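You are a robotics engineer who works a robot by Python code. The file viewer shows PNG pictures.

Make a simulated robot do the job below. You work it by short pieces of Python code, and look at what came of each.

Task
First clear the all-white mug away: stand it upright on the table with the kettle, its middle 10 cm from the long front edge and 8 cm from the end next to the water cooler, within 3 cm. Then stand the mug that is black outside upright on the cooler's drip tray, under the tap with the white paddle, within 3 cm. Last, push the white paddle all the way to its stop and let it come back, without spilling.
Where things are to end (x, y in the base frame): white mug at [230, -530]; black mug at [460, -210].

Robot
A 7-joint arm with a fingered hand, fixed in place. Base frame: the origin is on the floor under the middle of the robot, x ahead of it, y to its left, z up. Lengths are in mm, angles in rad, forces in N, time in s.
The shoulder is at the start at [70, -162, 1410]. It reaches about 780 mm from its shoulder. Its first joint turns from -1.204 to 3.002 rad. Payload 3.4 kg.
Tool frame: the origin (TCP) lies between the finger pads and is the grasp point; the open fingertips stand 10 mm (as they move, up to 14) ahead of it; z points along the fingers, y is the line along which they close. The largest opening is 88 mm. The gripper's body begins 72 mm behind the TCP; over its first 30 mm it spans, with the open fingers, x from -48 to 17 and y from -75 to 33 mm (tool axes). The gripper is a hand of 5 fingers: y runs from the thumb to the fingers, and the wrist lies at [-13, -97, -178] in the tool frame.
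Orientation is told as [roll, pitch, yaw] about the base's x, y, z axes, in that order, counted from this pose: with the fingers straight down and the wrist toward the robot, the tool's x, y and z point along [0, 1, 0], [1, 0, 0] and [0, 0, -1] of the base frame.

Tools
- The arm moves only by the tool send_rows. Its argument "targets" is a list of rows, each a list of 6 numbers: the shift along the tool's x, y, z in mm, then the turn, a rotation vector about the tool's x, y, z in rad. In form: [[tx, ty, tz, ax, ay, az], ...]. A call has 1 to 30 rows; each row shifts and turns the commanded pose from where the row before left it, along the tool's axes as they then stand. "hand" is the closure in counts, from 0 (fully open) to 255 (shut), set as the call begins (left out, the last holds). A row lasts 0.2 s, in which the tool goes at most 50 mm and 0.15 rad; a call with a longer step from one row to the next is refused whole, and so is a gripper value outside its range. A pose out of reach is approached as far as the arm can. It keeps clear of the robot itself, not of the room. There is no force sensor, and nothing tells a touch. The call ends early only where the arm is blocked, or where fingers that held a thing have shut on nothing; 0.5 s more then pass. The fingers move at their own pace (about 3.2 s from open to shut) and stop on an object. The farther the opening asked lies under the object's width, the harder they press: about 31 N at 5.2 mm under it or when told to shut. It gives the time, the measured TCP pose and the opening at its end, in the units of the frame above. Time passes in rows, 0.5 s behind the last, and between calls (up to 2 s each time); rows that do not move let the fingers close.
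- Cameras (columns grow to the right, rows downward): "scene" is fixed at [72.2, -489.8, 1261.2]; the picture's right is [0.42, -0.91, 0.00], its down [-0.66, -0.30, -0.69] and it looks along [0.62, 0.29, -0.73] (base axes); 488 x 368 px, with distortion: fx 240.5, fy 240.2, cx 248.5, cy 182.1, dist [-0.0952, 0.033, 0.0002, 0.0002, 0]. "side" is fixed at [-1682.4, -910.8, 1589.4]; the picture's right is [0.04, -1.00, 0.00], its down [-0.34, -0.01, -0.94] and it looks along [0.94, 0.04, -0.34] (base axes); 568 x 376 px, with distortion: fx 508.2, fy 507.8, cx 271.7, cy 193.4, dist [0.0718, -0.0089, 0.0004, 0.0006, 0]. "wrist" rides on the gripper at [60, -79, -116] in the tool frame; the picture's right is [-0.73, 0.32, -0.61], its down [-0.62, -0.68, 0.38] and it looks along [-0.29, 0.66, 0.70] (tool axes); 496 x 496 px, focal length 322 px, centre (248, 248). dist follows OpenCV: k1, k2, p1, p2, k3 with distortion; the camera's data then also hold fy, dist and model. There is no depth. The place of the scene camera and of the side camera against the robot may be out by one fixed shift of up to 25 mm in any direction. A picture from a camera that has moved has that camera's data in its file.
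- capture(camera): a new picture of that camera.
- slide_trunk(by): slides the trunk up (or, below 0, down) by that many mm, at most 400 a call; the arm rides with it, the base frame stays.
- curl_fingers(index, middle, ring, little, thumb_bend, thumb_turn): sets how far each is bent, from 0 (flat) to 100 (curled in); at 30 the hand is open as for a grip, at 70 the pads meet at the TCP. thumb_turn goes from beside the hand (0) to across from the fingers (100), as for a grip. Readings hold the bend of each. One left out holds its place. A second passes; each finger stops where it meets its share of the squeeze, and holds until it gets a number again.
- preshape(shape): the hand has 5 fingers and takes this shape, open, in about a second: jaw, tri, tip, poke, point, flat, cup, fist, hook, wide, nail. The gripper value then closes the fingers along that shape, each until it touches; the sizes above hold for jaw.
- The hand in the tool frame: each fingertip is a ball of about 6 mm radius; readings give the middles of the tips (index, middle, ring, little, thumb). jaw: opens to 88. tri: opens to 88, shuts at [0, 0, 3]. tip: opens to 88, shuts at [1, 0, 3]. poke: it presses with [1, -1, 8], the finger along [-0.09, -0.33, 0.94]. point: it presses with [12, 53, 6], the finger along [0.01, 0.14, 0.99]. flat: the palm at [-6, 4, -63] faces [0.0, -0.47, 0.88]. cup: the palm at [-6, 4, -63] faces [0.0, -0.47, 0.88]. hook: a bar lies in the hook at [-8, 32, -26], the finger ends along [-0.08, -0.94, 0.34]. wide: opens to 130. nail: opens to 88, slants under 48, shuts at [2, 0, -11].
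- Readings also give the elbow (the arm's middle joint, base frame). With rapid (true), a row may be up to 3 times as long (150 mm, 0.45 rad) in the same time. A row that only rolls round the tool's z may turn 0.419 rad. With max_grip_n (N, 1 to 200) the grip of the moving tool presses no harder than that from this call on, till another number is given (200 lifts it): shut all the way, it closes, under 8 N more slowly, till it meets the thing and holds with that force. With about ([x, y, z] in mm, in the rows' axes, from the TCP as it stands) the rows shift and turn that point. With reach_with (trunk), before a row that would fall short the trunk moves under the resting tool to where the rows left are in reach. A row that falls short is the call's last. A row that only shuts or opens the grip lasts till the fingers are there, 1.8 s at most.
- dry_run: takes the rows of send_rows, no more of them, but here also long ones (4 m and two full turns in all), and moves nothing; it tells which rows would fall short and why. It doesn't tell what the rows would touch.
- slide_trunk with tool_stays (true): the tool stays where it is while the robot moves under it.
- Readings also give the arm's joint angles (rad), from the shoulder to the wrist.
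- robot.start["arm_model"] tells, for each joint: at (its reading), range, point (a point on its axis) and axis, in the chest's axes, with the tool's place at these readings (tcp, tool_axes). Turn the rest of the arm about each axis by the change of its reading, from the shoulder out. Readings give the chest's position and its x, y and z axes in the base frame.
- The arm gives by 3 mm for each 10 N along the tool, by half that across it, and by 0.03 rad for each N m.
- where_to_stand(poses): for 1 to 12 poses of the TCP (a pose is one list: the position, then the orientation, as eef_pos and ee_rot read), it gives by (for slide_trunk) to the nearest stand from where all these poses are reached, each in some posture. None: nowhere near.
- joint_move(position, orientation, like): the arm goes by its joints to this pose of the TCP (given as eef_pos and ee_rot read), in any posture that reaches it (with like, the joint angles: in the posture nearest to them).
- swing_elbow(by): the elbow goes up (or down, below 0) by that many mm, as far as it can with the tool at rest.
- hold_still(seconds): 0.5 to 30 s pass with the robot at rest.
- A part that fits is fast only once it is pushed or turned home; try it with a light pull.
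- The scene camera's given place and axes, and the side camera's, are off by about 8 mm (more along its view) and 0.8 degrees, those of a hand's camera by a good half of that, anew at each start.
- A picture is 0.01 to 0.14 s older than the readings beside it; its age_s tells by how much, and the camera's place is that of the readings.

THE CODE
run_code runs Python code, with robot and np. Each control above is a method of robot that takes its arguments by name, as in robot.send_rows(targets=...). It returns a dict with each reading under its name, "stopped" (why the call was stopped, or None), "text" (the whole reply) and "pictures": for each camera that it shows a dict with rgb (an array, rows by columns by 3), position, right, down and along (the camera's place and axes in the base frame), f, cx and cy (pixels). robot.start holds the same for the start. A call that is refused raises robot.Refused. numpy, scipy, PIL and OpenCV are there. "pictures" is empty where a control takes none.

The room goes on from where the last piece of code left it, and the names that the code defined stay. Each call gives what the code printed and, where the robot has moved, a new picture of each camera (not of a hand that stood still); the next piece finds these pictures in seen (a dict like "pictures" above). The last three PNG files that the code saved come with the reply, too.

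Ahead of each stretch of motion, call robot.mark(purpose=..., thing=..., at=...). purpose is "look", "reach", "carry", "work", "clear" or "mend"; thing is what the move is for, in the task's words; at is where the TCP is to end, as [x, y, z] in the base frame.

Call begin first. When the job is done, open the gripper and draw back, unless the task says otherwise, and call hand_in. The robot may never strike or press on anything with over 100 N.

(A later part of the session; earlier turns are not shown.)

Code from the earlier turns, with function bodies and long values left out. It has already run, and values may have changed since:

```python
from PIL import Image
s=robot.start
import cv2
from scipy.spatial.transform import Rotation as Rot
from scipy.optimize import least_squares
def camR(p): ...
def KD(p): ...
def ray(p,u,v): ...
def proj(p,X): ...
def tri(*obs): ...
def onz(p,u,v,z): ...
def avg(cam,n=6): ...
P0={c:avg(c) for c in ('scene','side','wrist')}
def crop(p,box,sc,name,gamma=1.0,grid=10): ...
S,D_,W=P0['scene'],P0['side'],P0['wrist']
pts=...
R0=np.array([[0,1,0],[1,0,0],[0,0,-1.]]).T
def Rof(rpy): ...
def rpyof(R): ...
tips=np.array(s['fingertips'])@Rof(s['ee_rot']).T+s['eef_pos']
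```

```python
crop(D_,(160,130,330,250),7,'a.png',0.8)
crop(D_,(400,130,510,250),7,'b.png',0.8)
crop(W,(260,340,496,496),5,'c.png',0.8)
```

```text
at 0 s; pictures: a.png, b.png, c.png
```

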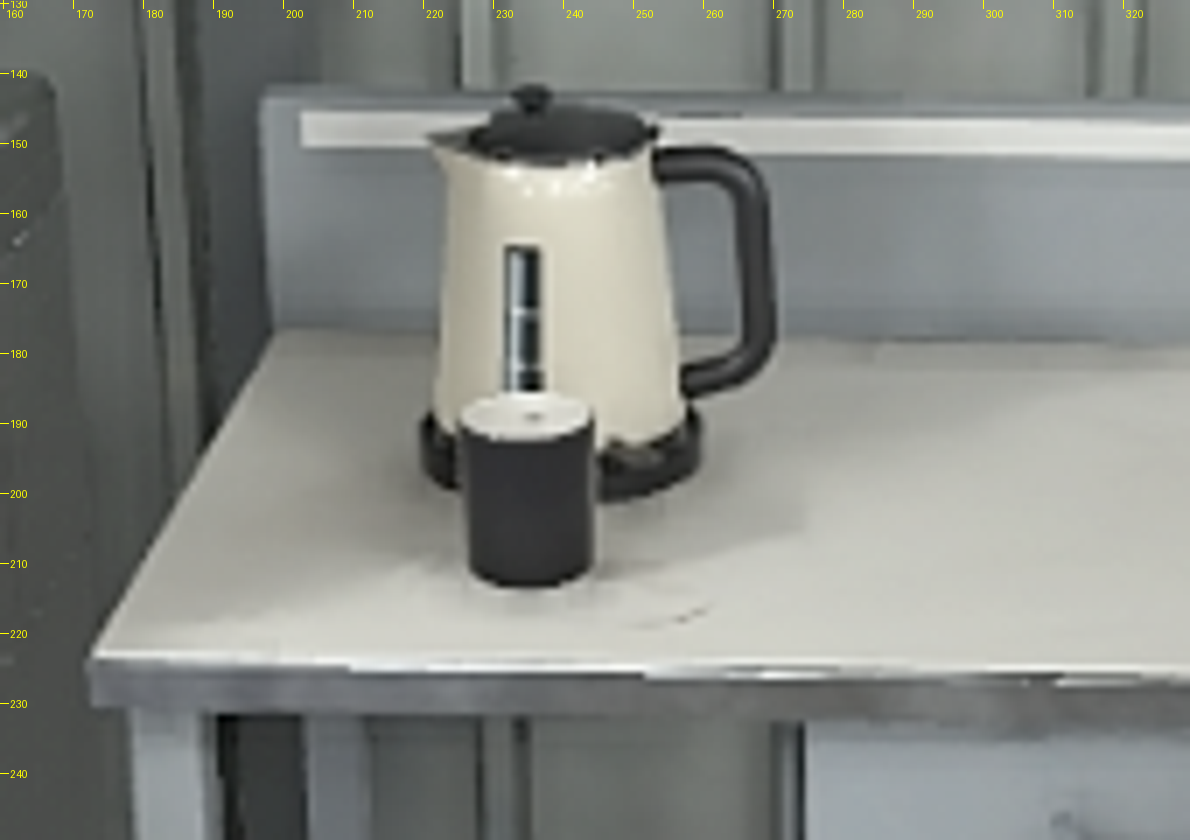

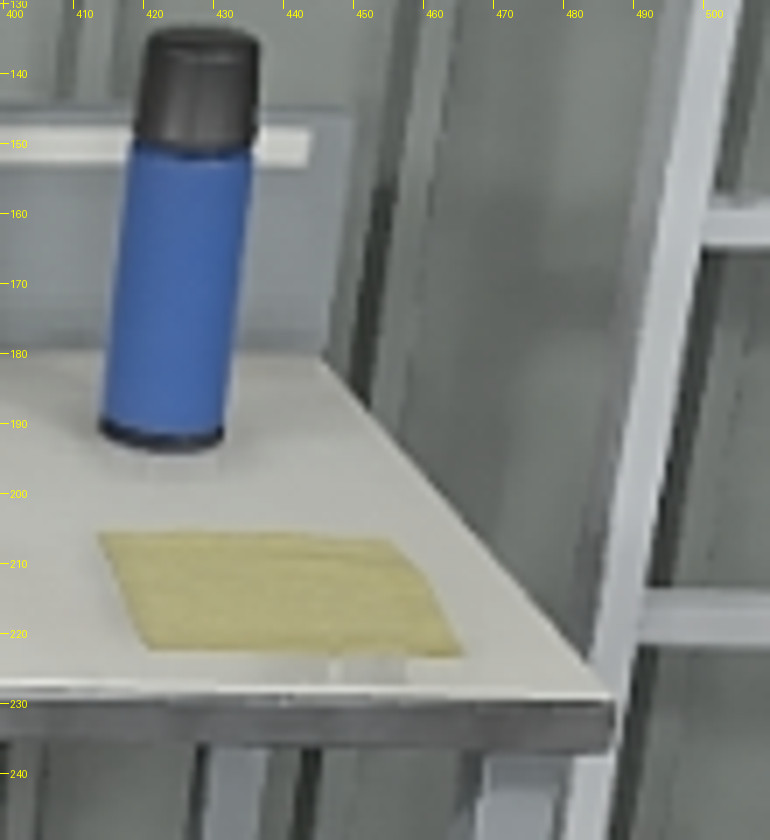

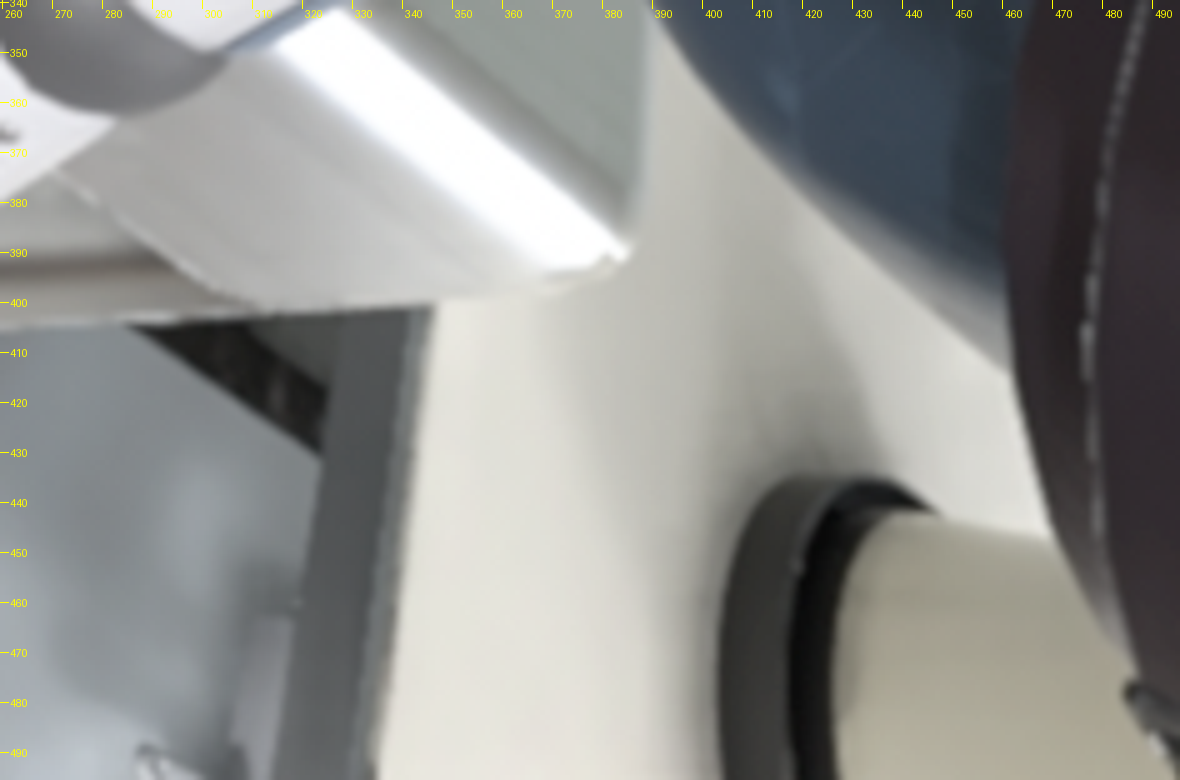

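```python
def adj(p,d):
    q=dict(p); Rc=camR(p)
    q['position']=np.array(p['position'])+Rc.T@d[:3]
    R2=Rot.from_rotvec(d[3:6]).as_matrix()@Rc
    q['right'],q['down'],q['along']=R2; return q
def pj(p,X):
    X=np.atleast_2d(np.array(X,float)); c=(X-p['position'])@camR(p).T
    x=c[:,0]/c[:,2];y=c[:,1]/c[:,2]; k=p.get('dist',np.zeros(5)); r2=x*x+y*y
    f=1+k[0]*r2+k[1]*r2*r2
    xd=x*f+2*k[2]*x*y+k[3]*(r2+2*x*x); yd=y*f+k[2]*(r2+2*y*y)+2*k[3]*x*y
    return np.c_[p['f']*xd+p['cx'],p.get('fy',p['f'])*yd+p['cy']]
class Par:
    def __init__(s,d):
        s.k=list(d); s.n=[np.size(d[k]) for k in s.k]; s.x0=np.concatenate([np.ravel(d[k]) for k in s.k]).astype(float)
    def un(s,x):
        o={};i=0
        for k,n in zip(s.k,s.n): o[k]=x[i:i+n] if n>1 else x[i]; i+=n
        return o
def lineres(p,uv,A,dirv):
    o,d=ray(p,*uv); n=np.cross(dirv,A-o); n/=np.linalg.norm(n); return np.array([n@d*p['f']])
free={'wrim':[('S',191.5,180.2),('D',127,199.5),('W',174.5,334)],
'bluePad':[('S',177,165.3),('D',112,197.3)],
'whitePad':[('S',207.7,176.3),('D',136,197.7)],
'blueNoz':[('S',169,158.5),('D',109.3,189)],
'brim':[('S',400.6,308),('D',234.7,189)],
'stripT':[('S',332.5,105.5),('D',202.5,145.3)],
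'stripB':[('S',330.5,113),('D',202.5,150.3)],
'spout':[('S',386,158.5),('D',220.5,148.5)],
'gaugeTL':[('S',406,214.5),('D',231.3,164.7)],
'gaugeTR':[('S',419,221),('D',236.7,164.7)],
'knob':[('S',436.5,158),('D',235.5,143)],
'logoL':[('S',148,133),('D',109,167),('W',175,277)],
'logoR':[('S',178,143),('D',125.3,167.3),('W',243,326.5)],
}
cams0={'S':S,'D':D_,'W':W}
init={'S':np.zeros(6),'D':np.zeros(6),'W':np.zeros(6),'yaw':0.,'cyaw':0.,'t0':[130,-450,810],'tL':1200.,'tD':530.,'tr':[395,-140,690],'trW':230.,'trD':105.}
for k,v in free.items(): init[k]=tri(*[(cams0[c],u,w) for c,u,w in v])[0]
def res0(q):
    C={c:adj(cams0[c],q[c]) for c in 'SDW'}; r={}
    r['pS']=q['S']/[15,15,17,.011,.011,.011]; r['pD']=q['D']/[15,15,17,.011,.011,.011]; r['pW']=q['W']/[4,4,5,.006,.006,.006]
    def ob(n,c,X,uv,sg=.7): r[n+c]=(pj(C[c],X)[0]-uv)/sg
    for k,v in free.items():
        for c,u,w in v: ob(k,c,q[k],(u,w),1.5 if 'logo' in k else .6)
    for i,uv in enumerate([(146.5,101.5),(152,102.3),(157.3,102.3),(159.5,97.5),(114.3,125)]): ob('tip%d'%i,'S',tips[i],uv,.8)
    for i,uv,sg in [(0,(261.5,223),2),(1,(279,238.5),2),(2,(299,250),3),(4,(193,400),4)]: ob('tip%d'%i,'W',tips[i],uv,sg)
    ex=np.array([np.cos(q['yaw']),np.sin(q['yaw']),0]);ey=np.array([-ex[1],ex[0],0]);ez=np.array([0,0,1.])
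    t=q['t0']
    ob('tFL','S',t,(226.3,340.7),1);ob('tFL','D',t,(172.3,223.5))
    ob('tBL','S',t+ex*q['tD'],(311.3,149.5));ob('tBL','D',t+ex*q['tD'],(198.8,176.7))
    ob('tFR','D',t-ey*q['tL'],(487.5,229.3));ob('tBR','D',t-ey*q['tL']+ex*q['tD'],(445,180.3))
    r['tl1']=lineres(C['W'],(346.5,401),t,ex)/1.5;r['tl2']=lineres(C['W'],(334.8,494),t,ex)/1.5
    r['tf']=lineres(C['S'],(277,367.5),t,ey)/1.5
    r['tgt']=((t+ex*100-ey*80)[:2]-[230,-530])/4
    ex=np.array([np.cos(q['cyaw']),np.sin(q['cyaw']),0]);ey=np.array([-ex[1],ex[0],0])
    FL=q['tr']+ey*q['trW']/2;FR=q['tr']-ey*q['trW']/2;BL=FL+ex*q['trD']
    for n,X in(('trayFL',FL),('trayFR',FR),('trayBL',BL)):
        for c,(p,u,v) in zip('SDW',pts[n]): ob(n,c,X,(u,v),2 if c=='W' else 1.2)
    r['yy']=np.array([(q['yaw']-q['cyaw'])/.03])
    return r
def solve(resf,init,show=True):
    pr=Par(init)
    o=least_squares(lambda x:np.concatenate([np.ravel(v) for v in resf(pr.un(x)).values()]),pr.x0,x_scale='jac',loss='soft_l1')
    q=pr.un(o.x); sd=pr.un(np.sqrt(np.diag(np.linalg.pinv(o.jac.T@o.jac))))
    if show:
        for k in q: print(k,np.round(q[k],3),'+-',np.round(sd[k],3))
        print({k:np.round(v,1).tolist() for k,v in resf(q).items() if np.abs(v).max()>1.5 and np.size(v)<8},o.cost)
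    return q
np.set_printoptions(suppress=True,linewidth=160)
Q=solve(res0,init)
```

```text
S [20.351  0.724 -5.898 -0.003 -0.018  0.003] +- [4.922 4.222 3.591 0.007 0.009 0.006]
D [-4.081 -2.793 11.176  0.006 -0.005 -0.002] +- [12.131 10.374 17.571  0.005  0.005  0.003]
W [ 2.476  7.886 -1.814  0.003  0.006 -0.001] +- [1.474 1.325 2.359 0.006 0.007 0.006]
yaw -0.007 +- 0.006
cyaw 0.003 +- 0.013
t0 [ 131.916 -451.584  794.166] +- [2.67  3.069 3.717]
tL 1195.444 +- 11.126
tD 569.206 +- 7.412
tr [ 404.56  -150.217  671.991] +- [3.204 2.805 4.815]
trW 233.415 +- 3.86
trD 111.15 +- 4.217
wrim [ 445.53  -176.281  771.39 ] +- [2.359 1.811 3.201]
bluePad [486.728 -93.905 763.524] +- [5.615 4.641 5.373]
whitePad [ 485.57  -204.456  763.163] +- [5.78  3.929 5.598]
blueNoz [460.556 -96.334 812.971] +- [5.115 4.628 4.895]
brim [ 260.269 -682.737  892.513] +- [4.099 4.407 3.97 ]
stripT [ 689.224 -483.285  958.921] +- [18.277  3.44   7.396]
stripB [ 694.227 -482.839  933.721] +- [17.023  3.446  7.335]
spout [ 447.698 -603.831 1009.563] +- [9.058 3.776 4.562]
gaugeTL [ 384.906 -658.633  958.697] +- [6.557 4.391 4.534]
gaugeTR [ 380.993 -679.654  957.891] +- [6.097 4.525 3.989]
knob [ 447.473 -670.544 1035.952] +- [8.38  4.569 3.559]
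logoL [ 410.078 -107.137  935.152] +- [2.64  1.452 3.857]
logoR [ 421.119 -179.996  919.204] +- [2.572 2.167 3.749]
{'pS': [1.4, 0.0, -0.3, -0.3, -1.6, 0.3], 'pW': [0.6, 2.0, -0.4, 0.4, 1.0, -0.2], 'logoLD': [-2.9, -0.4], 'logoRD': [-1.7, 1.3]} 13.730078905126042
at 0 s; pictures: none, as the robot has not moved
```

```python
from PIL import ImageDraw
for k in('logoL','logoR'): free.pop(k,None); init.pop(k,None)
Q=solve(res0,init)
C={c:adj(cams0[c],Q[c]) for c in 'SDW'}
def circ(c,r,z,n=120):
    a=np.linspace(0,2*np.pi,n); return np.c_[c[0]+r*np.cos(a),c[1]+r*np.sin(a),np.full(n,z)]
def over(p,box,sc,name,curves,gamma=.8,grid=10):
    im=crop(p,box,sc,None,gamma,grid); d=ImageDraw.Draw(im)
    for X in curves:
        uv=(pj(p,X)-box[:2]+.5)*sc
        if len(uv)==1: d.ellipse([uv[0,0]-3,uv[0,1]-3,uv[0,0]+3,uv[0,1]+3],outline='lime')
        else: d.line([tuple(x) for x in uv],fill='red',width=1)
    im.save(name)
def uncrop(L,box,sc): return [(x/sc-.5+box[0],y/sc-.5+box[1]) for x,y in L]
def hullres(p,X,uvs):
    h=cv2.convexHull(pj(p,X).astype(np.float32),returnPoints=False)[:,0]; H=pj(p,X)[h]
    A=H;B=np.roll(H,-1,0);e=B-A;L=np.linalg.norm(e,axis=1);ok=L>1e-6;A=A[ok];e=e[ok]/L[ok,None]
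    n=np.c_[e[:,1],-e[:,0]]; n*=np.sign(((A-H.mean(0))*n).sum(1))[:,None]
    return np.array([(((np.array(u)-A)*n).sum(1)).max() for u in uvs])
b_rim=uncrop([(500,333),(600,355),(700,430),(765,530),(790,630),(760,735),(650,782),(550,755),(450,685),(380,590),(353,470),(385,375)],(330,240),8)
b_sil=uncrop([(280,488),(215,552),(193,620),(215,710),(290,805),(400,855),(520,822)],(330,240),8)
b_silD=uncrop([(357,380),(375,630),(628,370),(628,630),(500,688),(420,675),(580,675)],(200,165),14)
w_silW=uncrop([(545,166),(470,195),(350,275),(230,360),(165,450),(146,540),(175,650),(250,730),(350,765),(520,730),(680,698),(790,610),(840,470),(836,380)],(100,280),8)
w_silS=uncrop([(585,530),(520,550),(476,610),(500,690),(525,770),(595,808),(660,788),(692,735),(680,630),(660,560)],(110,95),7)
w_silD=uncrop([(388,590),(408,750),(480,782),(568,745),(470,556)],(75,135),9)
def fb(x):
    T=circ(x[:2],x[2],x[3]);B=circ(x[:2],x[4],Q['t0'][2]+2)
    return np.r_[hullres(C['S'],T,b_rim),hullres(C['S'],np.r_[T,B],b_sil),hullres(C['D'],np.r_[T,B],b_silD)]
ob=least_squares(fb,[260,-683,39,892,38]);print(ob.x,ob.fun.round(1))
def fw(x):
    X=np.r_[circ(x[:2],x[2],x[3]),circ(x[:2],x[4],x[5])]
    return np.r_[hullres(C['S'],X,w_silS),hullres(C['W'],X,w_silW),hullres(C['D'],X,w_silD)]
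ow=least_squares(fw,[445,-176,39,771,38,675]);print(ow.x,ow.fun.round(1))
x=ob.x;over(C['S'],(330,240,460,368),8,'a.png',[circ(x[:2],x[2],x[3]),circ(x[:2],x[4],Q['t0'][2])])
x=ow.x;over(C['S'],(150,140,230,230),11,'b.png',[circ(x[:2],x[2],x[3]),circ(x[:2],x[4],x[5])])
for z in (885,875,865): print('handle',onz(C['S'],393,269.5,z))
Rs=Rof(s['ee_rot'])
for n,a,b in [('PIP',(141,89),(287,208)),('DIP',(146,96),(268,218)),('MCP',(132,82),(328,190)),('thIP',(113,115),(222,380)),('thMP',(110.5,99.5),(275,338))]:
    X,e=tri((C['S'],*a),(C['W'],*b));print(n,(Rs.T@(X-s['eef_pos'])).round(),e)
```

```text
S [19.997  0.714 -6.437 -0.003 -0.019  0.004] +- [4.909 4.236 3.754 0.007 0.009 0.006]
D [-3.773 -2.982 13.974  0.006 -0.005 -0.003] +- [12.121 10.332 18.888  0.005  0.005  0.003]
W [ 2.092  7.864 -1.801  0.003  0.004 -0.001] +- [1.354 1.362 2.37  0.006 0.006 0.006]
yaw -0.008 +- 0.006
cyaw 0.003 +- 0.013
t0 [ 131.935 -452.011  794.603] +- [2.705 3.162 3.701]
tL 1193.975 +- 11.874
tD 569.516 +- 7.648
tr [ 404.625 -150.862  672.59 ] +- [3.226 2.701 4.947]
trW 233.164 +- 3.876
trD 111.005 +- 4.223
wrim [ 445.613 -176.72   771.516] +- [2.405 1.737 3.236]
bluePad [486.031 -95.371 764.757] +- [5.669 4.593 5.439]
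whitePad [ 485.036 -205.586  764.283] +- [5.817 3.867 5.636]
blueNoz [459.756 -97.847 814.205] +- [5.14  4.56  4.916]
brim [ 260.208 -683.226  892.96 ] +- [4.117 4.661 3.975]
stripT [ 691.509 -483.632  958.6  ] +- [18.548  3.519  7.459]
stripB [ 696.141 -483.235  933.521] +- [17.201  3.52   7.346]
spout [ 448.593 -604.406 1009.582] +- [9.167 3.963 4.561]
gaugeTL [ 385.213 -659.217  958.961] +- [6.609 4.616 4.513]
gaugeTR [ 381.264 -680.263  958.191] +- [6.147 4.769 3.957]
knob [ 448.181 -671.235 1036.188] +- [8.489 4.807 3.537]
{'pS': [1.3, 0.0, -0.4, -0.3, -1.7, 0.3], 'pW': [0.5, 2.0, -0.4, 0.5, 0.7, -0.2]} 9.322257580780985
[ 261.85465874 -682.92232374   39.70786951  892.64832534   36.02351547] [-0.3  0.4  0.3 -0.  -0.2 -0.1  0.2 -0.   0.   0.2 -0.1  0.1 -0.5  0.   0.4  0.1 -0.   0.5 -0.4 -0.1 -0.  -0.   0.4 -0.7 -0.9 -0.6]
[ 447.43283379 -176.59237078   40.05409943  771.86891064   37.92754242  680.82554485] [-0.  -0.1  0.3  0.1  0.3  0.2  0.  -0.2 -0.1 -0.6 -0.2 -0.4  0.1  0.4  0.2  0.1 -0.4 -0.5  0.1 -0.3  0.4  0.1  0.   0.2  0.   0.3  0.4  0.  -0.3]
handle [ 325.  -673.3  885. ]
handle [ 331.6 -677.6  875. ]
handle [ 338.1 -681.9  865. ]
PIP [  7.  43. -25.] [3.0, 3.0]
DIP [ 5. 49. -7.] [3.0, 3.0]
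MCP [  7.  29. -51.] [1.4, 1.4]
thIP [  1. -44. -16.] [0.5, 0.5]
thMP [  4. -35. -42.] [0.6, 0.6]
at 0 s; pictures: a.png, b.png
```

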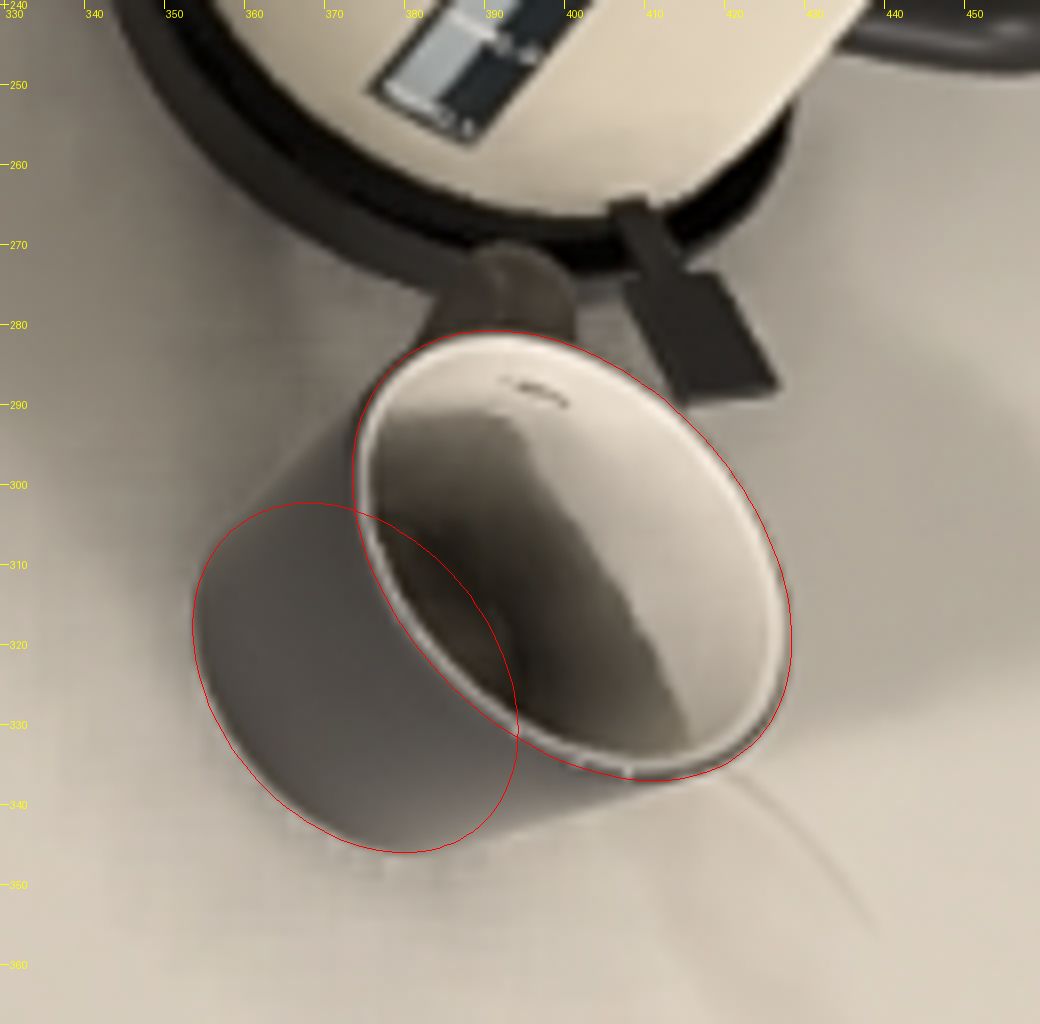

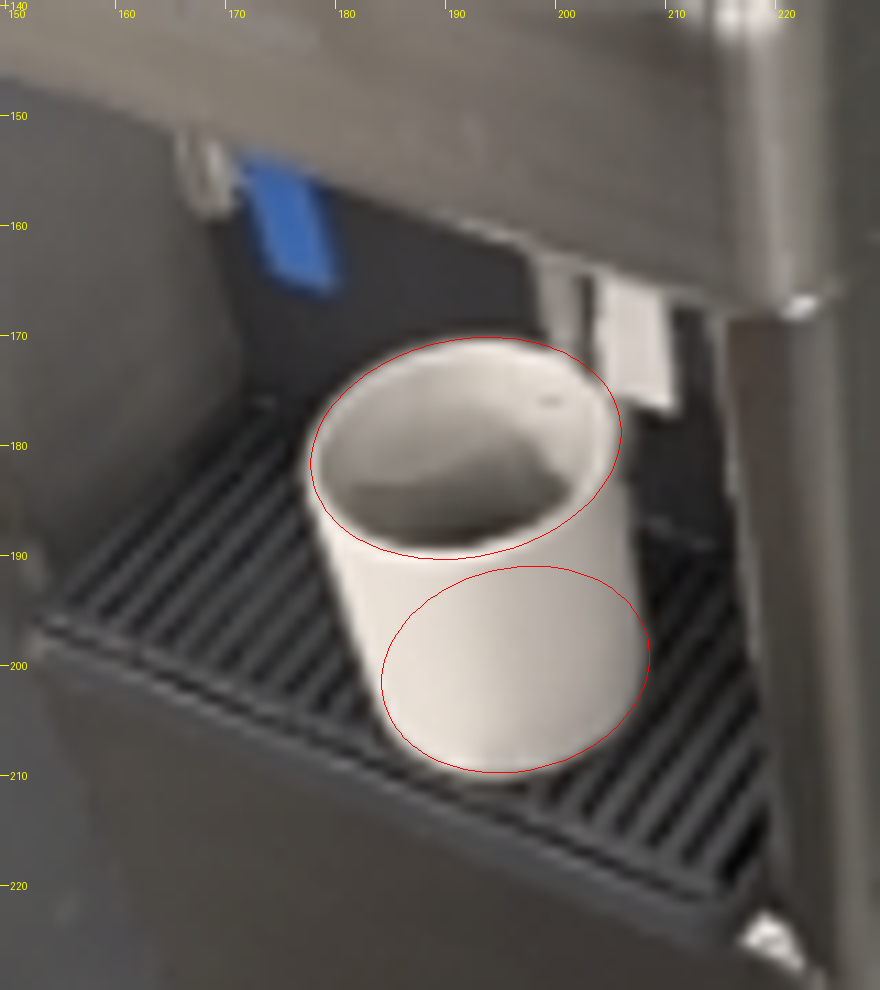

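```python
from scipy.spatial.transform import Slerp
from scipy.interpolate import CubicSpline, PchipInterpolator
AM=s['arm_model']
def fk(q,chest):
    R=np.eye(3);t=np.zeros(3);pts_=[]
    for i in range(7):
        p=np.array(AM['point'][i]);a=np.array(AM['axis'][i]);pts_.append(R@p+t+chest)
        Ri=Rot.from_rotvec(a/np.linalg.norm(a)*(q[i]-AM['at'][i])).as_matrix()
        t=t+R@(p-Ri@p);R=R@Ri
    return R@np.array(AM['tcp'])+t+chest,R@np.array(AM['tool_axes']).T,np.array(pts_)
def side(yaw,pitch=10,roll=0):
    a,b=np.radians([yaw,pitch]);z=np.array([np.cos(b)*np.cos(a),np.cos(b)*np.sin(a),-np.sin(b)]);y=np.array([np.sin(a),-np.cos(a),0])
    return np.c_[np.cross(y,z),y,z]@Rot.from_rotvec([0,0,np.radians(roll)]).as_matrix()
def ik(p,R,cz,q0,ey=None):
    ch=np.array([-1.1,-1.7,cz]);rg=np.array(AM['range'])
    def f(q):
        P_,R_,pp=fk(q,ch)
        return np.r_[P_-p,300*Rot.from_matrix(R_@R.T).as_rotvec(),1.0*(q-q0),0 if ey is None else .1*(pp[3][1]-ey)]
    o=least_squares(f,np.clip(q0,rg[:,0]+1e-3,rg[:,1]-1e-3),bounds=rg.T)
    return o.x,np.linalg.norm(o.fun[:6]),fk(o.x,ch)[2]
st=s
def cur(): return np.array(st['eef_pos'],float),Rof(st['ee_rot'])
def torows(poses,p0=None,R0_=None):
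    p,R=cur() if p0 is None else (p0,R0_); rows=[]
    for P_,R_ in poses:
        rows.append([float(v) for v in np.r_[R.T@(P_-p),Rot.from_matrix(R.T@R_).as_rotvec()]]);p,R=P_,R_
    return rows
def path(wps,v=35,w=.12,start=None,ease=(1,1)):
    # smooth path through way points, eased at its ends
    p,R=cur() if start is None else start
    Ps=np.array([p]+[np.array(a,float) for a,b in wps]);Rs_=Rot.from_matrix([R]+[b for a,b in wps])
    d=np.maximum(np.linalg.norm(np.diff(Ps,axis=0),axis=1)/v,(Rs_[:-1].inv()*Rs_[1:]).magnitude()/w)
    T=np.r_[0,np.cumsum(d)];sp=PchipInterpolator(T,Ps);sl=Slerp(T,Rs_)
    n=1
    while True:
        wt=np.ones(n)
        for i,e in enumerate((.4,.75)):
            if i<n:
                if ease[0]: wt[i]=min(wt[i],e)
                if ease[1]: wt[-1-i]=min(wt[-1-i],e)
        if wt.sum()>=T[-1]: break
        n+=1
    tt=np.minimum(np.cumsum(wt)/wt.sum()*T[-1],T[-1])
    return [(sp(t),sl(t).as_matrix()) for t in tt]
def show(r):
    print({k:r[k] for k in('stopped','time','eef_pos','ee_rot','gripper_width','bend','fingertips','joint angles','elbow','chest position') if k in r})
def do(r):
    global st; st=r; show(r); return r
q0=np.array(s['joint angles'])
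for name,p,yw in [('pre',(335,-195,745),12),('pre0',(335,-177,745),0),('w',(452,-177,737),12),('b',(452,-203,737),-10),('tw',(232,-532,857),-20),('tb',(266,-683,857),-10),('tb pre',(150,-660,870),-10)]:
    for cz in (1210,1130,1060):
        q,e,pp=ik(np.array(p),side(yw),cz,np.array([-.3,.3,0,1.6,1.4,0,0]),-260 if p[1]>-400 else -330)
        print(name,cz,q.round(2),round(e,1),'elbow',pp[3].round(),'wrist',pp[5].round())
ps=path([((335,-195,1030),side(12))])
print(len(ps)); print(robot.dry_run(targets=torows(ps))['text'])
crop(D_,(0,0,220,376),3,'a.png',0.5,20)
```

```text
pre 1210 [-0.39  0.37 -0.6   1.52  1.5   1.1   0.47] 0.0 elbow [ -21. -259.  930.] wrist [ 141. -137.  763.]
pre 1130 [-0.56  0.36 -0.43  1.93  1.58  0.97  0.17] 0.0 elbow [ -66. -259.  869.] wrist [ 141. -137.  763.]
pre 1060 [-0.65  0.35 -0.36  2.23  1.74  0.94 -0.12] 0.0 elbow [ -86. -259.  810.] wrist [ 141. -137.  763.]
pre0 1210 [-0.27  0.31 -0.78  1.47  1.67  1.41  0.39] 0.3 elbow [  10. -236.  915.] wrist [158. -80. 764.]
pre0 1130 [-0.37  0.37 -0.72  1.87  1.7   1.41  0.09] 0.1 elbow [ -18. -256.  848.] wrist [158. -80. 763.]
pre0 1060 [-0.43  0.38 -0.67  2.17  1.72  1.41 -0.16] 0.0 elbow [ -34. -259.  784.] wrist [158. -80. 763.]
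w 1210 [ 0.06  0.39 -0.93  1.27  1.83  1.2   0.44] 0.0 elbow [ 104. -257.  917.] wrist [ 258. -119.  755.]
w 1130 [-0.14  0.37 -0.6   1.69  1.84  1.05  0.05] 0.0 elbow [  51. -259.  836.] wrist [ 258. -119.  755.]
w 1060 [-0.2   0.36 -0.5   1.99  1.98  1.05 -0.26] 0.0 elbow [  37. -259.  767.] wrist [ 258. -119.  755.]
b 1210 [ 0.09  0.19 -0.76  1.12  1.88  1.41  0.39] 0.9 elbow [ 118. -201.  906.] wrist [294. -78. 756.]
b 1130 [-0.03  0.23 -0.62  1.57  1.86  1.41  0.04] 0.6 elbow [  83. -218.  825.] wrist [294. -77. 756.]
b 1060 [-0.08  0.22 -0.53  1.86  1.88  1.41 -0.24] 0.7 elbow [  70. -216.  755.] wrist [294. -78. 755.]
tw 1210 [-0.87  0.54  0.31  1.8   1.99  0.88  0.45] 0.0 elbow [-113. -329. 1023.] wrist [  98. -380.  875.]
tw 1130 [-1.02  0.53  0.52  2.09  2.25  0.86  0.18] 0.0 elbow [-140. -329.  974.] wrist [  98. -380.  875.]
tw 1060 [-1.11  0.51  0.74  2.3   2.53  0.88 -0.06] 0.0 elbow [-154. -330.  926.] wrist [  98. -380.  875.]
tb 1210 [-0.41  0.57  0.8   1.08 -0.01  0.22  2.17] 0.2 elbow [ -13. -345.  974.] wrist [ 108. -557.  875.]
tb 1130 [-0.63  0.62  0.87  1.41  2.68  0.04 -0.35] 0.3 elbow [ -57. -359.  927.] wrist [ 108. -557.  875.]
tb 1060 [-0.89  0.73  0.95  1.61  2.86  0.21 -0.29] 0.6 elbow [ -88. -386.  913.] wrist [ 108. -556.  875.]
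tb pre 1210 [-0.85  0.53  0.77  1.24  0.63  0.39  1.84] 0.1 elbow [-110. -335. 1026.] wrist [  -8. -534.  888.]
tb pre 1130 [-1.06  0.52  0.93  1.54  0.97  0.21  1.6 ] 0.1 elbow [-146. -335.  989.] wrist [  -8. -534.  888.]
tb pre 1060 [-1.12  0.48  1.14  1.72  2.01 -0.    0.6 ] 0.0 elbow [-162. -327.  936.] wrist [  -8. -534.  888.]
18
would fall short: row 11, 17 (row 11: the arm would meet the robot's body; short by 2.0 mm and 0.052 rad; another posture of the arm reaches the last pose; with reach_with the robot looks for a place from which the rows are in reach)
fingertips at the last pose, as now bent (base frame): [[348.0, -241.0, 1036.0], [347.0, -242.0, 1022.0], [342.0, -243.0, 1009.0], [324.0, -245.0, 999.0], [326.0, -144.0, 1031.0]]
at 0 s; pictures: scene, wrist, side, a.png
```

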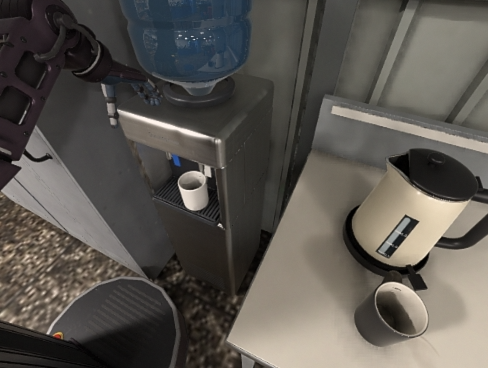

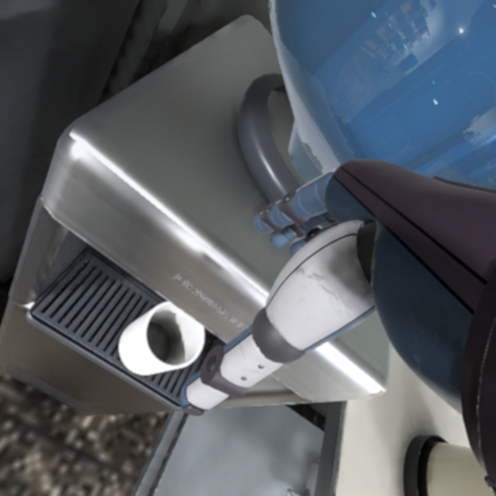

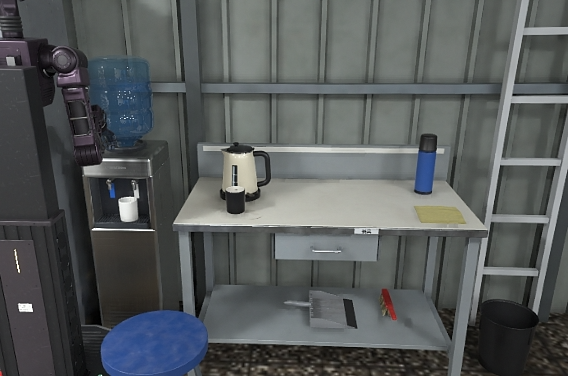

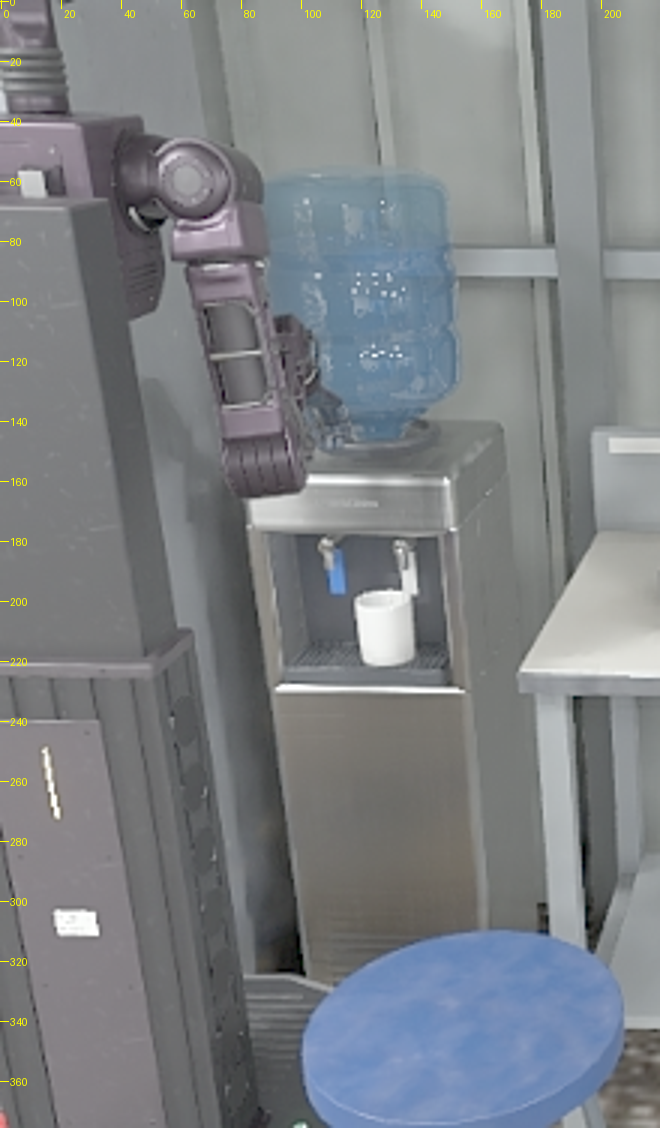

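```python
def dry(ps,**k):
    t=robot.dry_run(targets=torows(ps),**k)['text']; return t.split('\nfingertips')[0]
for yw,y,z in [(15,-207,945),(20,-215,945),(25,-225,945),(20,-215,1000),(25,-225,1000),(15,-207,900)]:
    Rf=side(yw);sl=Slerp([0,1],Rot.from_matrix([cur()[1],Rf]))
    ps=path([((340,-170,1010),sl(.35).as_matrix()),((345,y,z),Rf)],w=.14)
    print(yw,y,z,len(ps),dry(ps))
L=[((345,-215,745),20),((452,-177,737),20),((452,-203,737),0),((232,-532,857),-10),((266,-683,857),-10),((150,-660,870),-10),((300,-330,900),0)]
print(robot.where_to_stand(poses=[list(map(float,p))+rpyof(side(yw)).tolist() for p,yw in L])['text'])
print('stool',onz(C['D'],154,340,600),onz(C['D'],154,340,700))
print(tri((C['S'],222,167.5),(C['D'],150.5,176)),tri((C['S'],218,140),(C['D'],148.5,160),(C['W'],383,391)),tri((C['S'],126,138),(C['D'],82.5,175),(C['W'],43,205)))
```

```text
15 -207 945 15 would fall short: row 10, 12, 13, 14, 15 (row 10: the arm would meet the robot's body; short by 6.0 mm and 0.087 rad; another posture of the arm reaches the last pose; with reach_with the robot looks for a place from which the rows are in reach)
20 -215 945 15 every row is in reach
25 -225 945 15 every row is in reach
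20 -215 1000 15 would fall short: row 12, 13, 14, 15 (row 12: the arm would meet the robot's body; short by 4.0 mm and 0.122 rad; another posture of the arm reaches the last pose; with reach_with the robot looks for a place from which the rows are in reach)
25 -225 1000 15 every row is in reach
15 -207 900 15 would fall short: row 10, 12, 13, 14, 15 (row 10: the arm would meet the robot's body; short by 9.0 mm and 0.087 rad; another posture of the arm reaches the last pose; with reach_with the robot looks for a place from which the rows are in reach)
by: -200.0
stool [-333.1 -486.   600. ] [-468.3 -528.6  700. ]
(array([ 418.7, -299. ,  892. ]), [0.8, 0.8]) (array([ 420.7, -295.4,  966. ]), [2.2, 2.8, 2.1]) (array([417.3,  -6.6, 891. ]), [2.9, 2.6, 1.4])
at 0 s; pictures: scene, wrist, side
```

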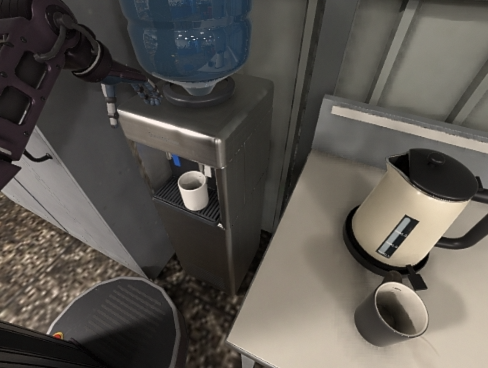

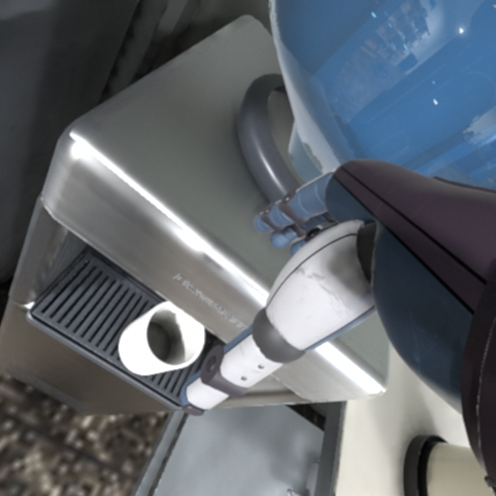

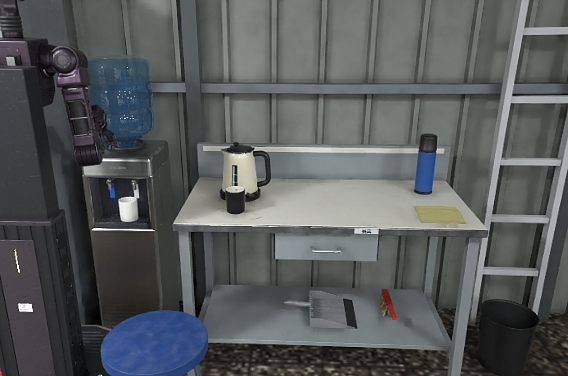

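```python
handpts=np.array([[x,y,z] for x in(-48,20) for y,z in((62,9),(62,-30),(35,-75))]+[[x,-57,9] for x in(-10,10)]+[[60,-79,-116],[85,-79,-100]],float)
Rf=side(20);sl=Slerp([0,1],Rot.from_matrix([cur()[1],Rf]))
ps=path([((330,-170,1012),sl(.35).as_matrix()),((345,-214,950),Rf)],w=.14)
for p,R in ps:
    H=handpts@R.T+p
    dc=np.linalg.norm(np.maximum(np.c_[410-H[:,0],H[:,2]-975],0),axis=1).min()
    print(p.round(),round(dc),H[:,0].max().round())
print(dry(ps))
```

```text
[ 371. -126. 1015.] 31 433.0
[ 360. -135. 1015.] 30 424.0
[ 347. -147. 1014.] 29 412.0
[ 337. -157. 1014.] 34 402.0
[ 331. -166. 1013.] 39 396.0
[ 330. -173. 1011.] 40 394.0
[ 330. -180. 1008.] 41 392.0
[ 330. -187. 1004.] 43 389.0
[ 331. -193.  998.] 45 387.0
[ 332. -199.  991.] 47 384.0
[ 334. -204.  982.] 41 382.0
[ 336. -208.  973.] 36 380.0
[ 340. -211.  963.] 33 378.0
[ 343. -213.  955.] 32 378.0
[ 345. -214.  950.] 32 378.0
every row is in reach
at 0 s; pictures: scene, wrist, side
```

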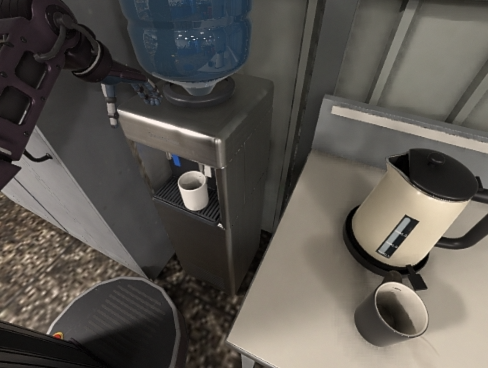

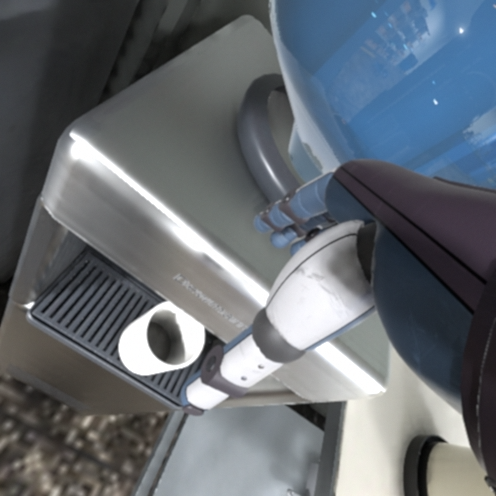

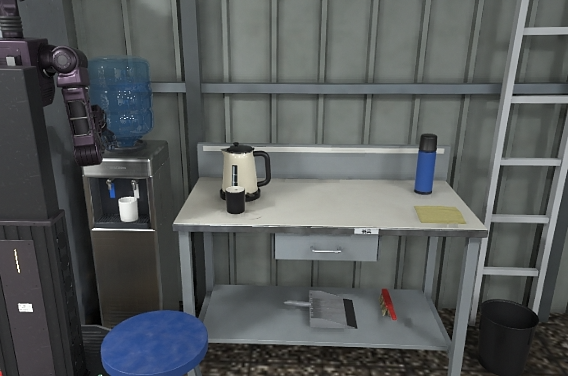

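```python
robot.mark(purpose='reach',thing='all-white mug',at=[452,-175,738])
do(robot.send_rows(targets=torows(ps)))
LOG=[]
def snap(n=3):
    d={c:avg(k,n) for c,k in zip('SDW',('scene','side','wrist'))}; d['st']=st; LOG.append(d); return d
L1=snap()
```

```text
{'stopped': None, 'time': 3.5, 'eef_pos': [344.8, -212.5, 950.0], 'ee_rot': [1.4, -0.002, -1.224], 'gripper_width': 87.7, 'bend': [30.0, 30.0, 30.0, 30.0, 30.0, 97.0], 'fingertips': [[4.9, 48.2, 2.2], [-9.6, 50.0, 3.0], [-23.4, 50.0, 0.4], [-35.7, 47.9, -16.0], [-0.5, -49.7, 0.7]], 'joint angles': [-0.531, 0.028, 0.037, 1.553, 0.642, 0.478, 0.962], 'elbow': [-59.3, -169.8, 1129.4], 'chest position': [-0.7, -1.9, 1410.0]}
at 4 s; pictures: scene, wrist, side
```

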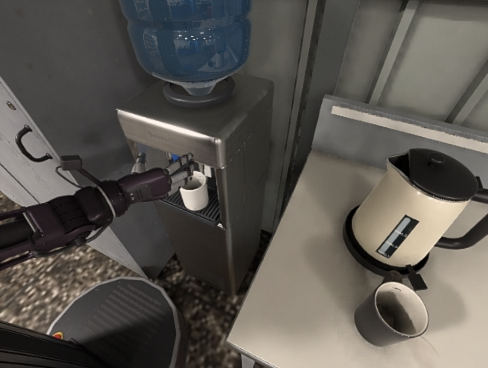

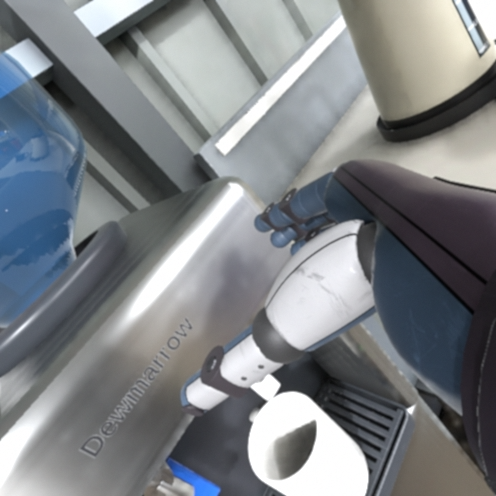

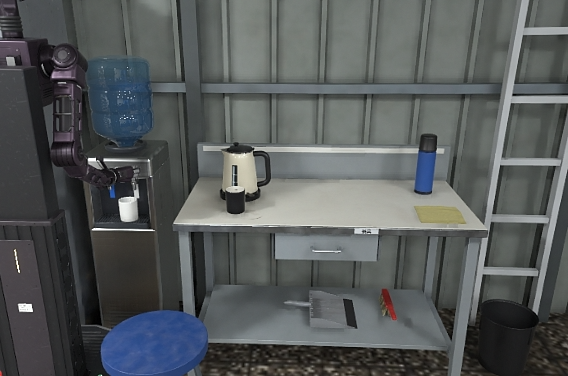

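```python
for uv in [(63,210),(51,220),(0,220)]:
    print(uv,[onz(C['D'],*uv,z) for z in (950,1000,1030)])
crop(L1['W'],(130,330,440,496),4,'a.png',0.8)
crop(L1['S'],(0,120,240,368),5,'b.png',0.5)
crop(L1['W'],(180,0,496,200),4,'c.png',1)
```

```text
(63, 210) [array([-122.4, -158.2,  950. ]), array([-243.7, -216.9, 1000. ]), array([-316.4, -252.1, 1030. ])]
(51, 220) [array([-206. , -156.3,  950. ]), array([-320.7, -215.1, 1000. ]), array([-389.5, -250.4, 1030. ])]
(0, 220) [array([-210.2,   -0.1,  950. ]), array([-324.5,  -71.2, 1000. ]), array([-393.2, -113.8, 1030. ])]
at 4 s; pictures: a.png, b.png, c.png
```

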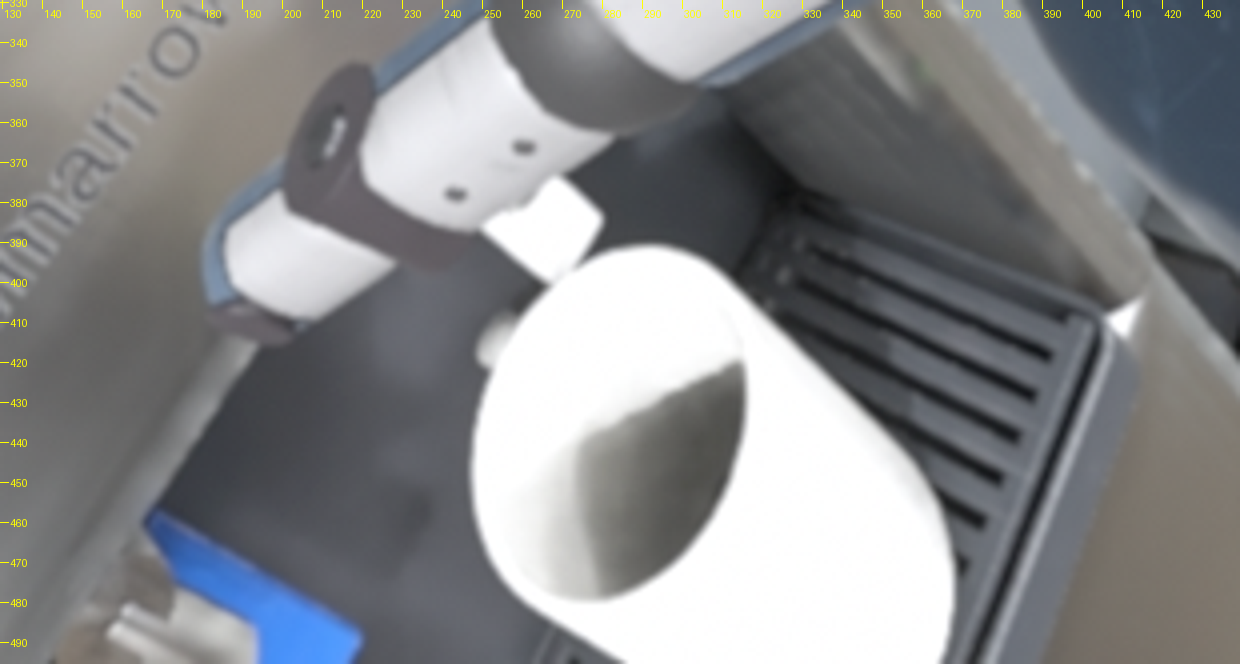

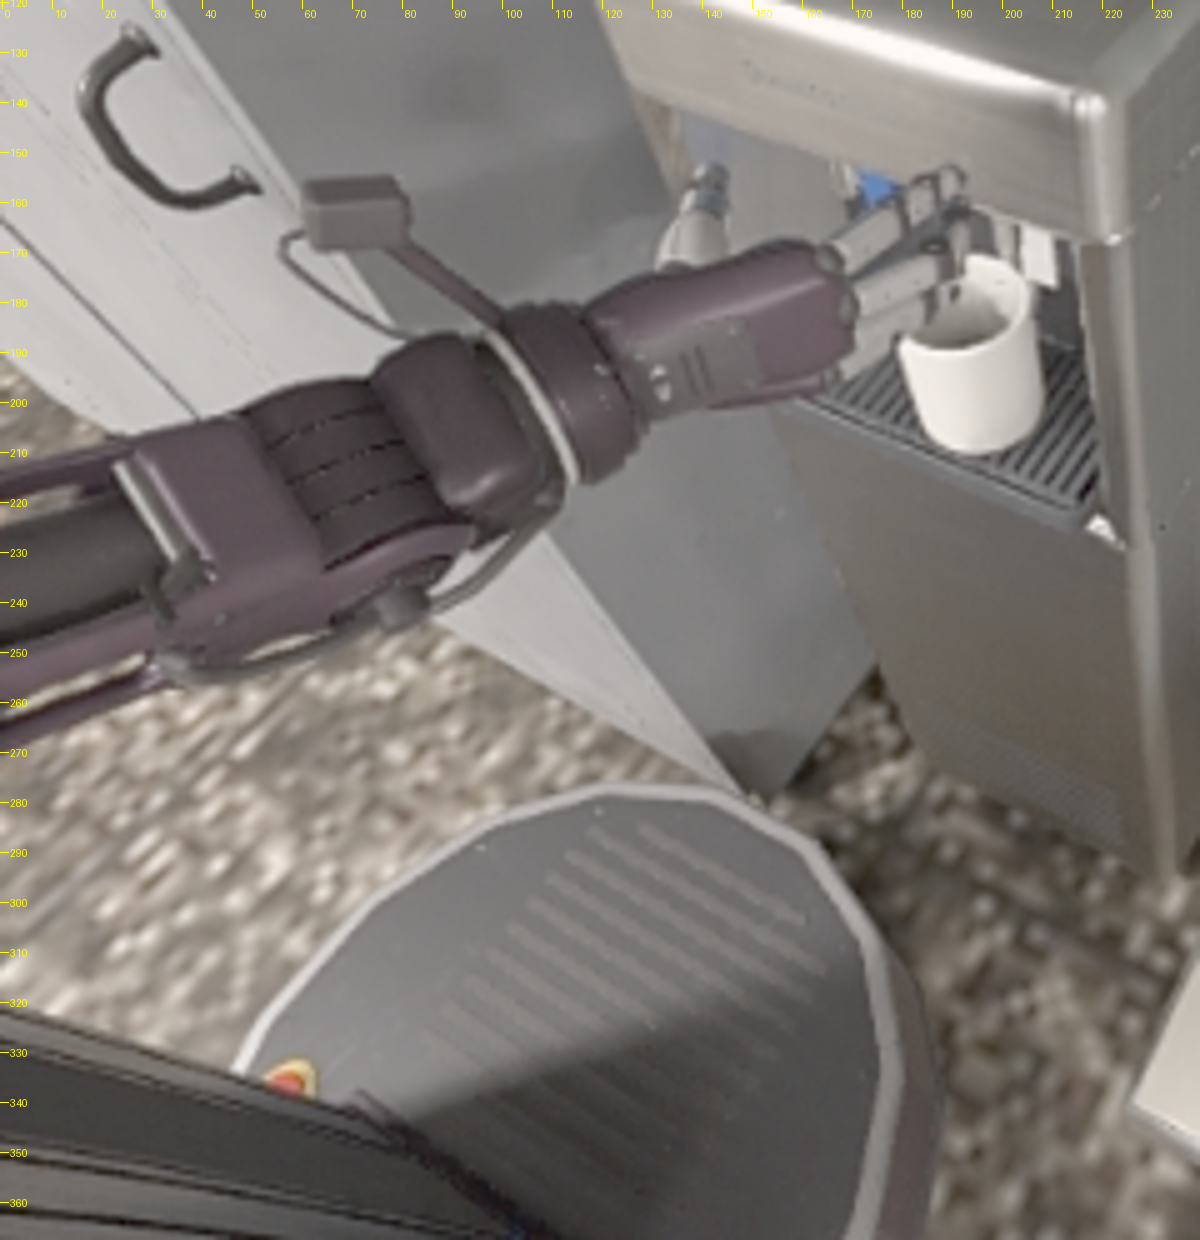

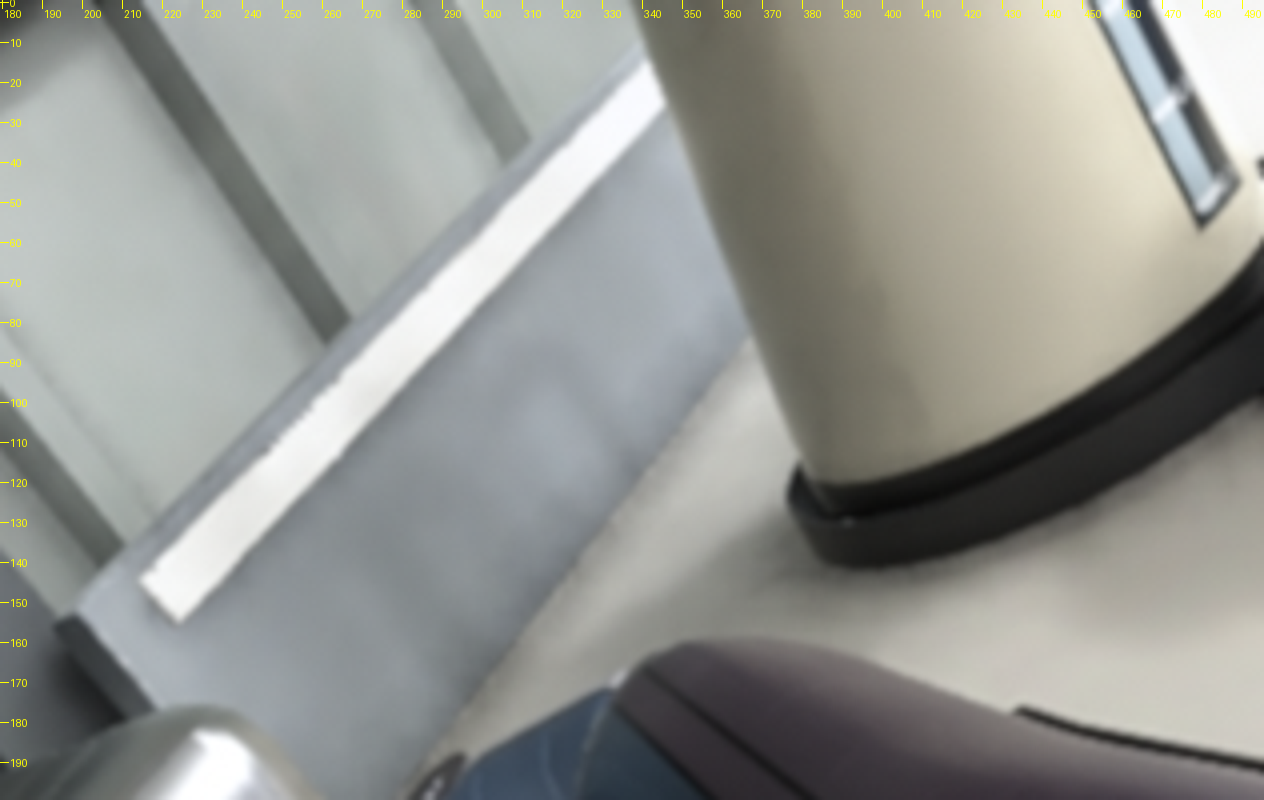

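```python
try:
    r=robot.swing_elbow(by=10); print(r['text'][:300]); do(r)
except robot.Refused as e: print('refused',e)
```

```text
time: 4.6
eef_pos: [345.0, -213.0, 950.0]
ee_rot: [1.396, -0.002, -1.225]
gripper_width: 87.7
shape: jaw
bend: [30.0, 30.0, 30.0, 30.0, 30.0, 97.0]
fingertips: [[4.9, 48.2, 2.2], [-9.6, 50.0, 3.0], [-23.4, 50.0, 0.4], [-35.7, 47.9, -16.0], [-0.5, -49.7, 0.7]]
joint angles: [-0.504, 0.271, -0.262, 1.
{'stopped': None, 'time': 4.6, 'eef_pos': [345.0, -213.0, 950.0], 'ee_rot': [1.396, -0.002, -1.225], 'gripper_width': 87.7, 'bend': [30.0, 30.0, 30.0, 30.0, 30.0, 97.0], 'fingertips': [[4.9, 48.2, 2.2], [-9.6, 50.0, 3.0], [-23.4, 50.0, 0.4], [-35.7, 47.9, -16.0], [-0.5, -49.7, 0.7]], 'joint angles': [-0.504, 0.271, -0.262, 1.555, 1.166, 0.705, 0.635], 'elbow': [-49.9, -235.5, 1134.2], 'chest position': [0.4, -3.2, 1409.1]}
at 5 s; pictures: scene, wrist, side
```

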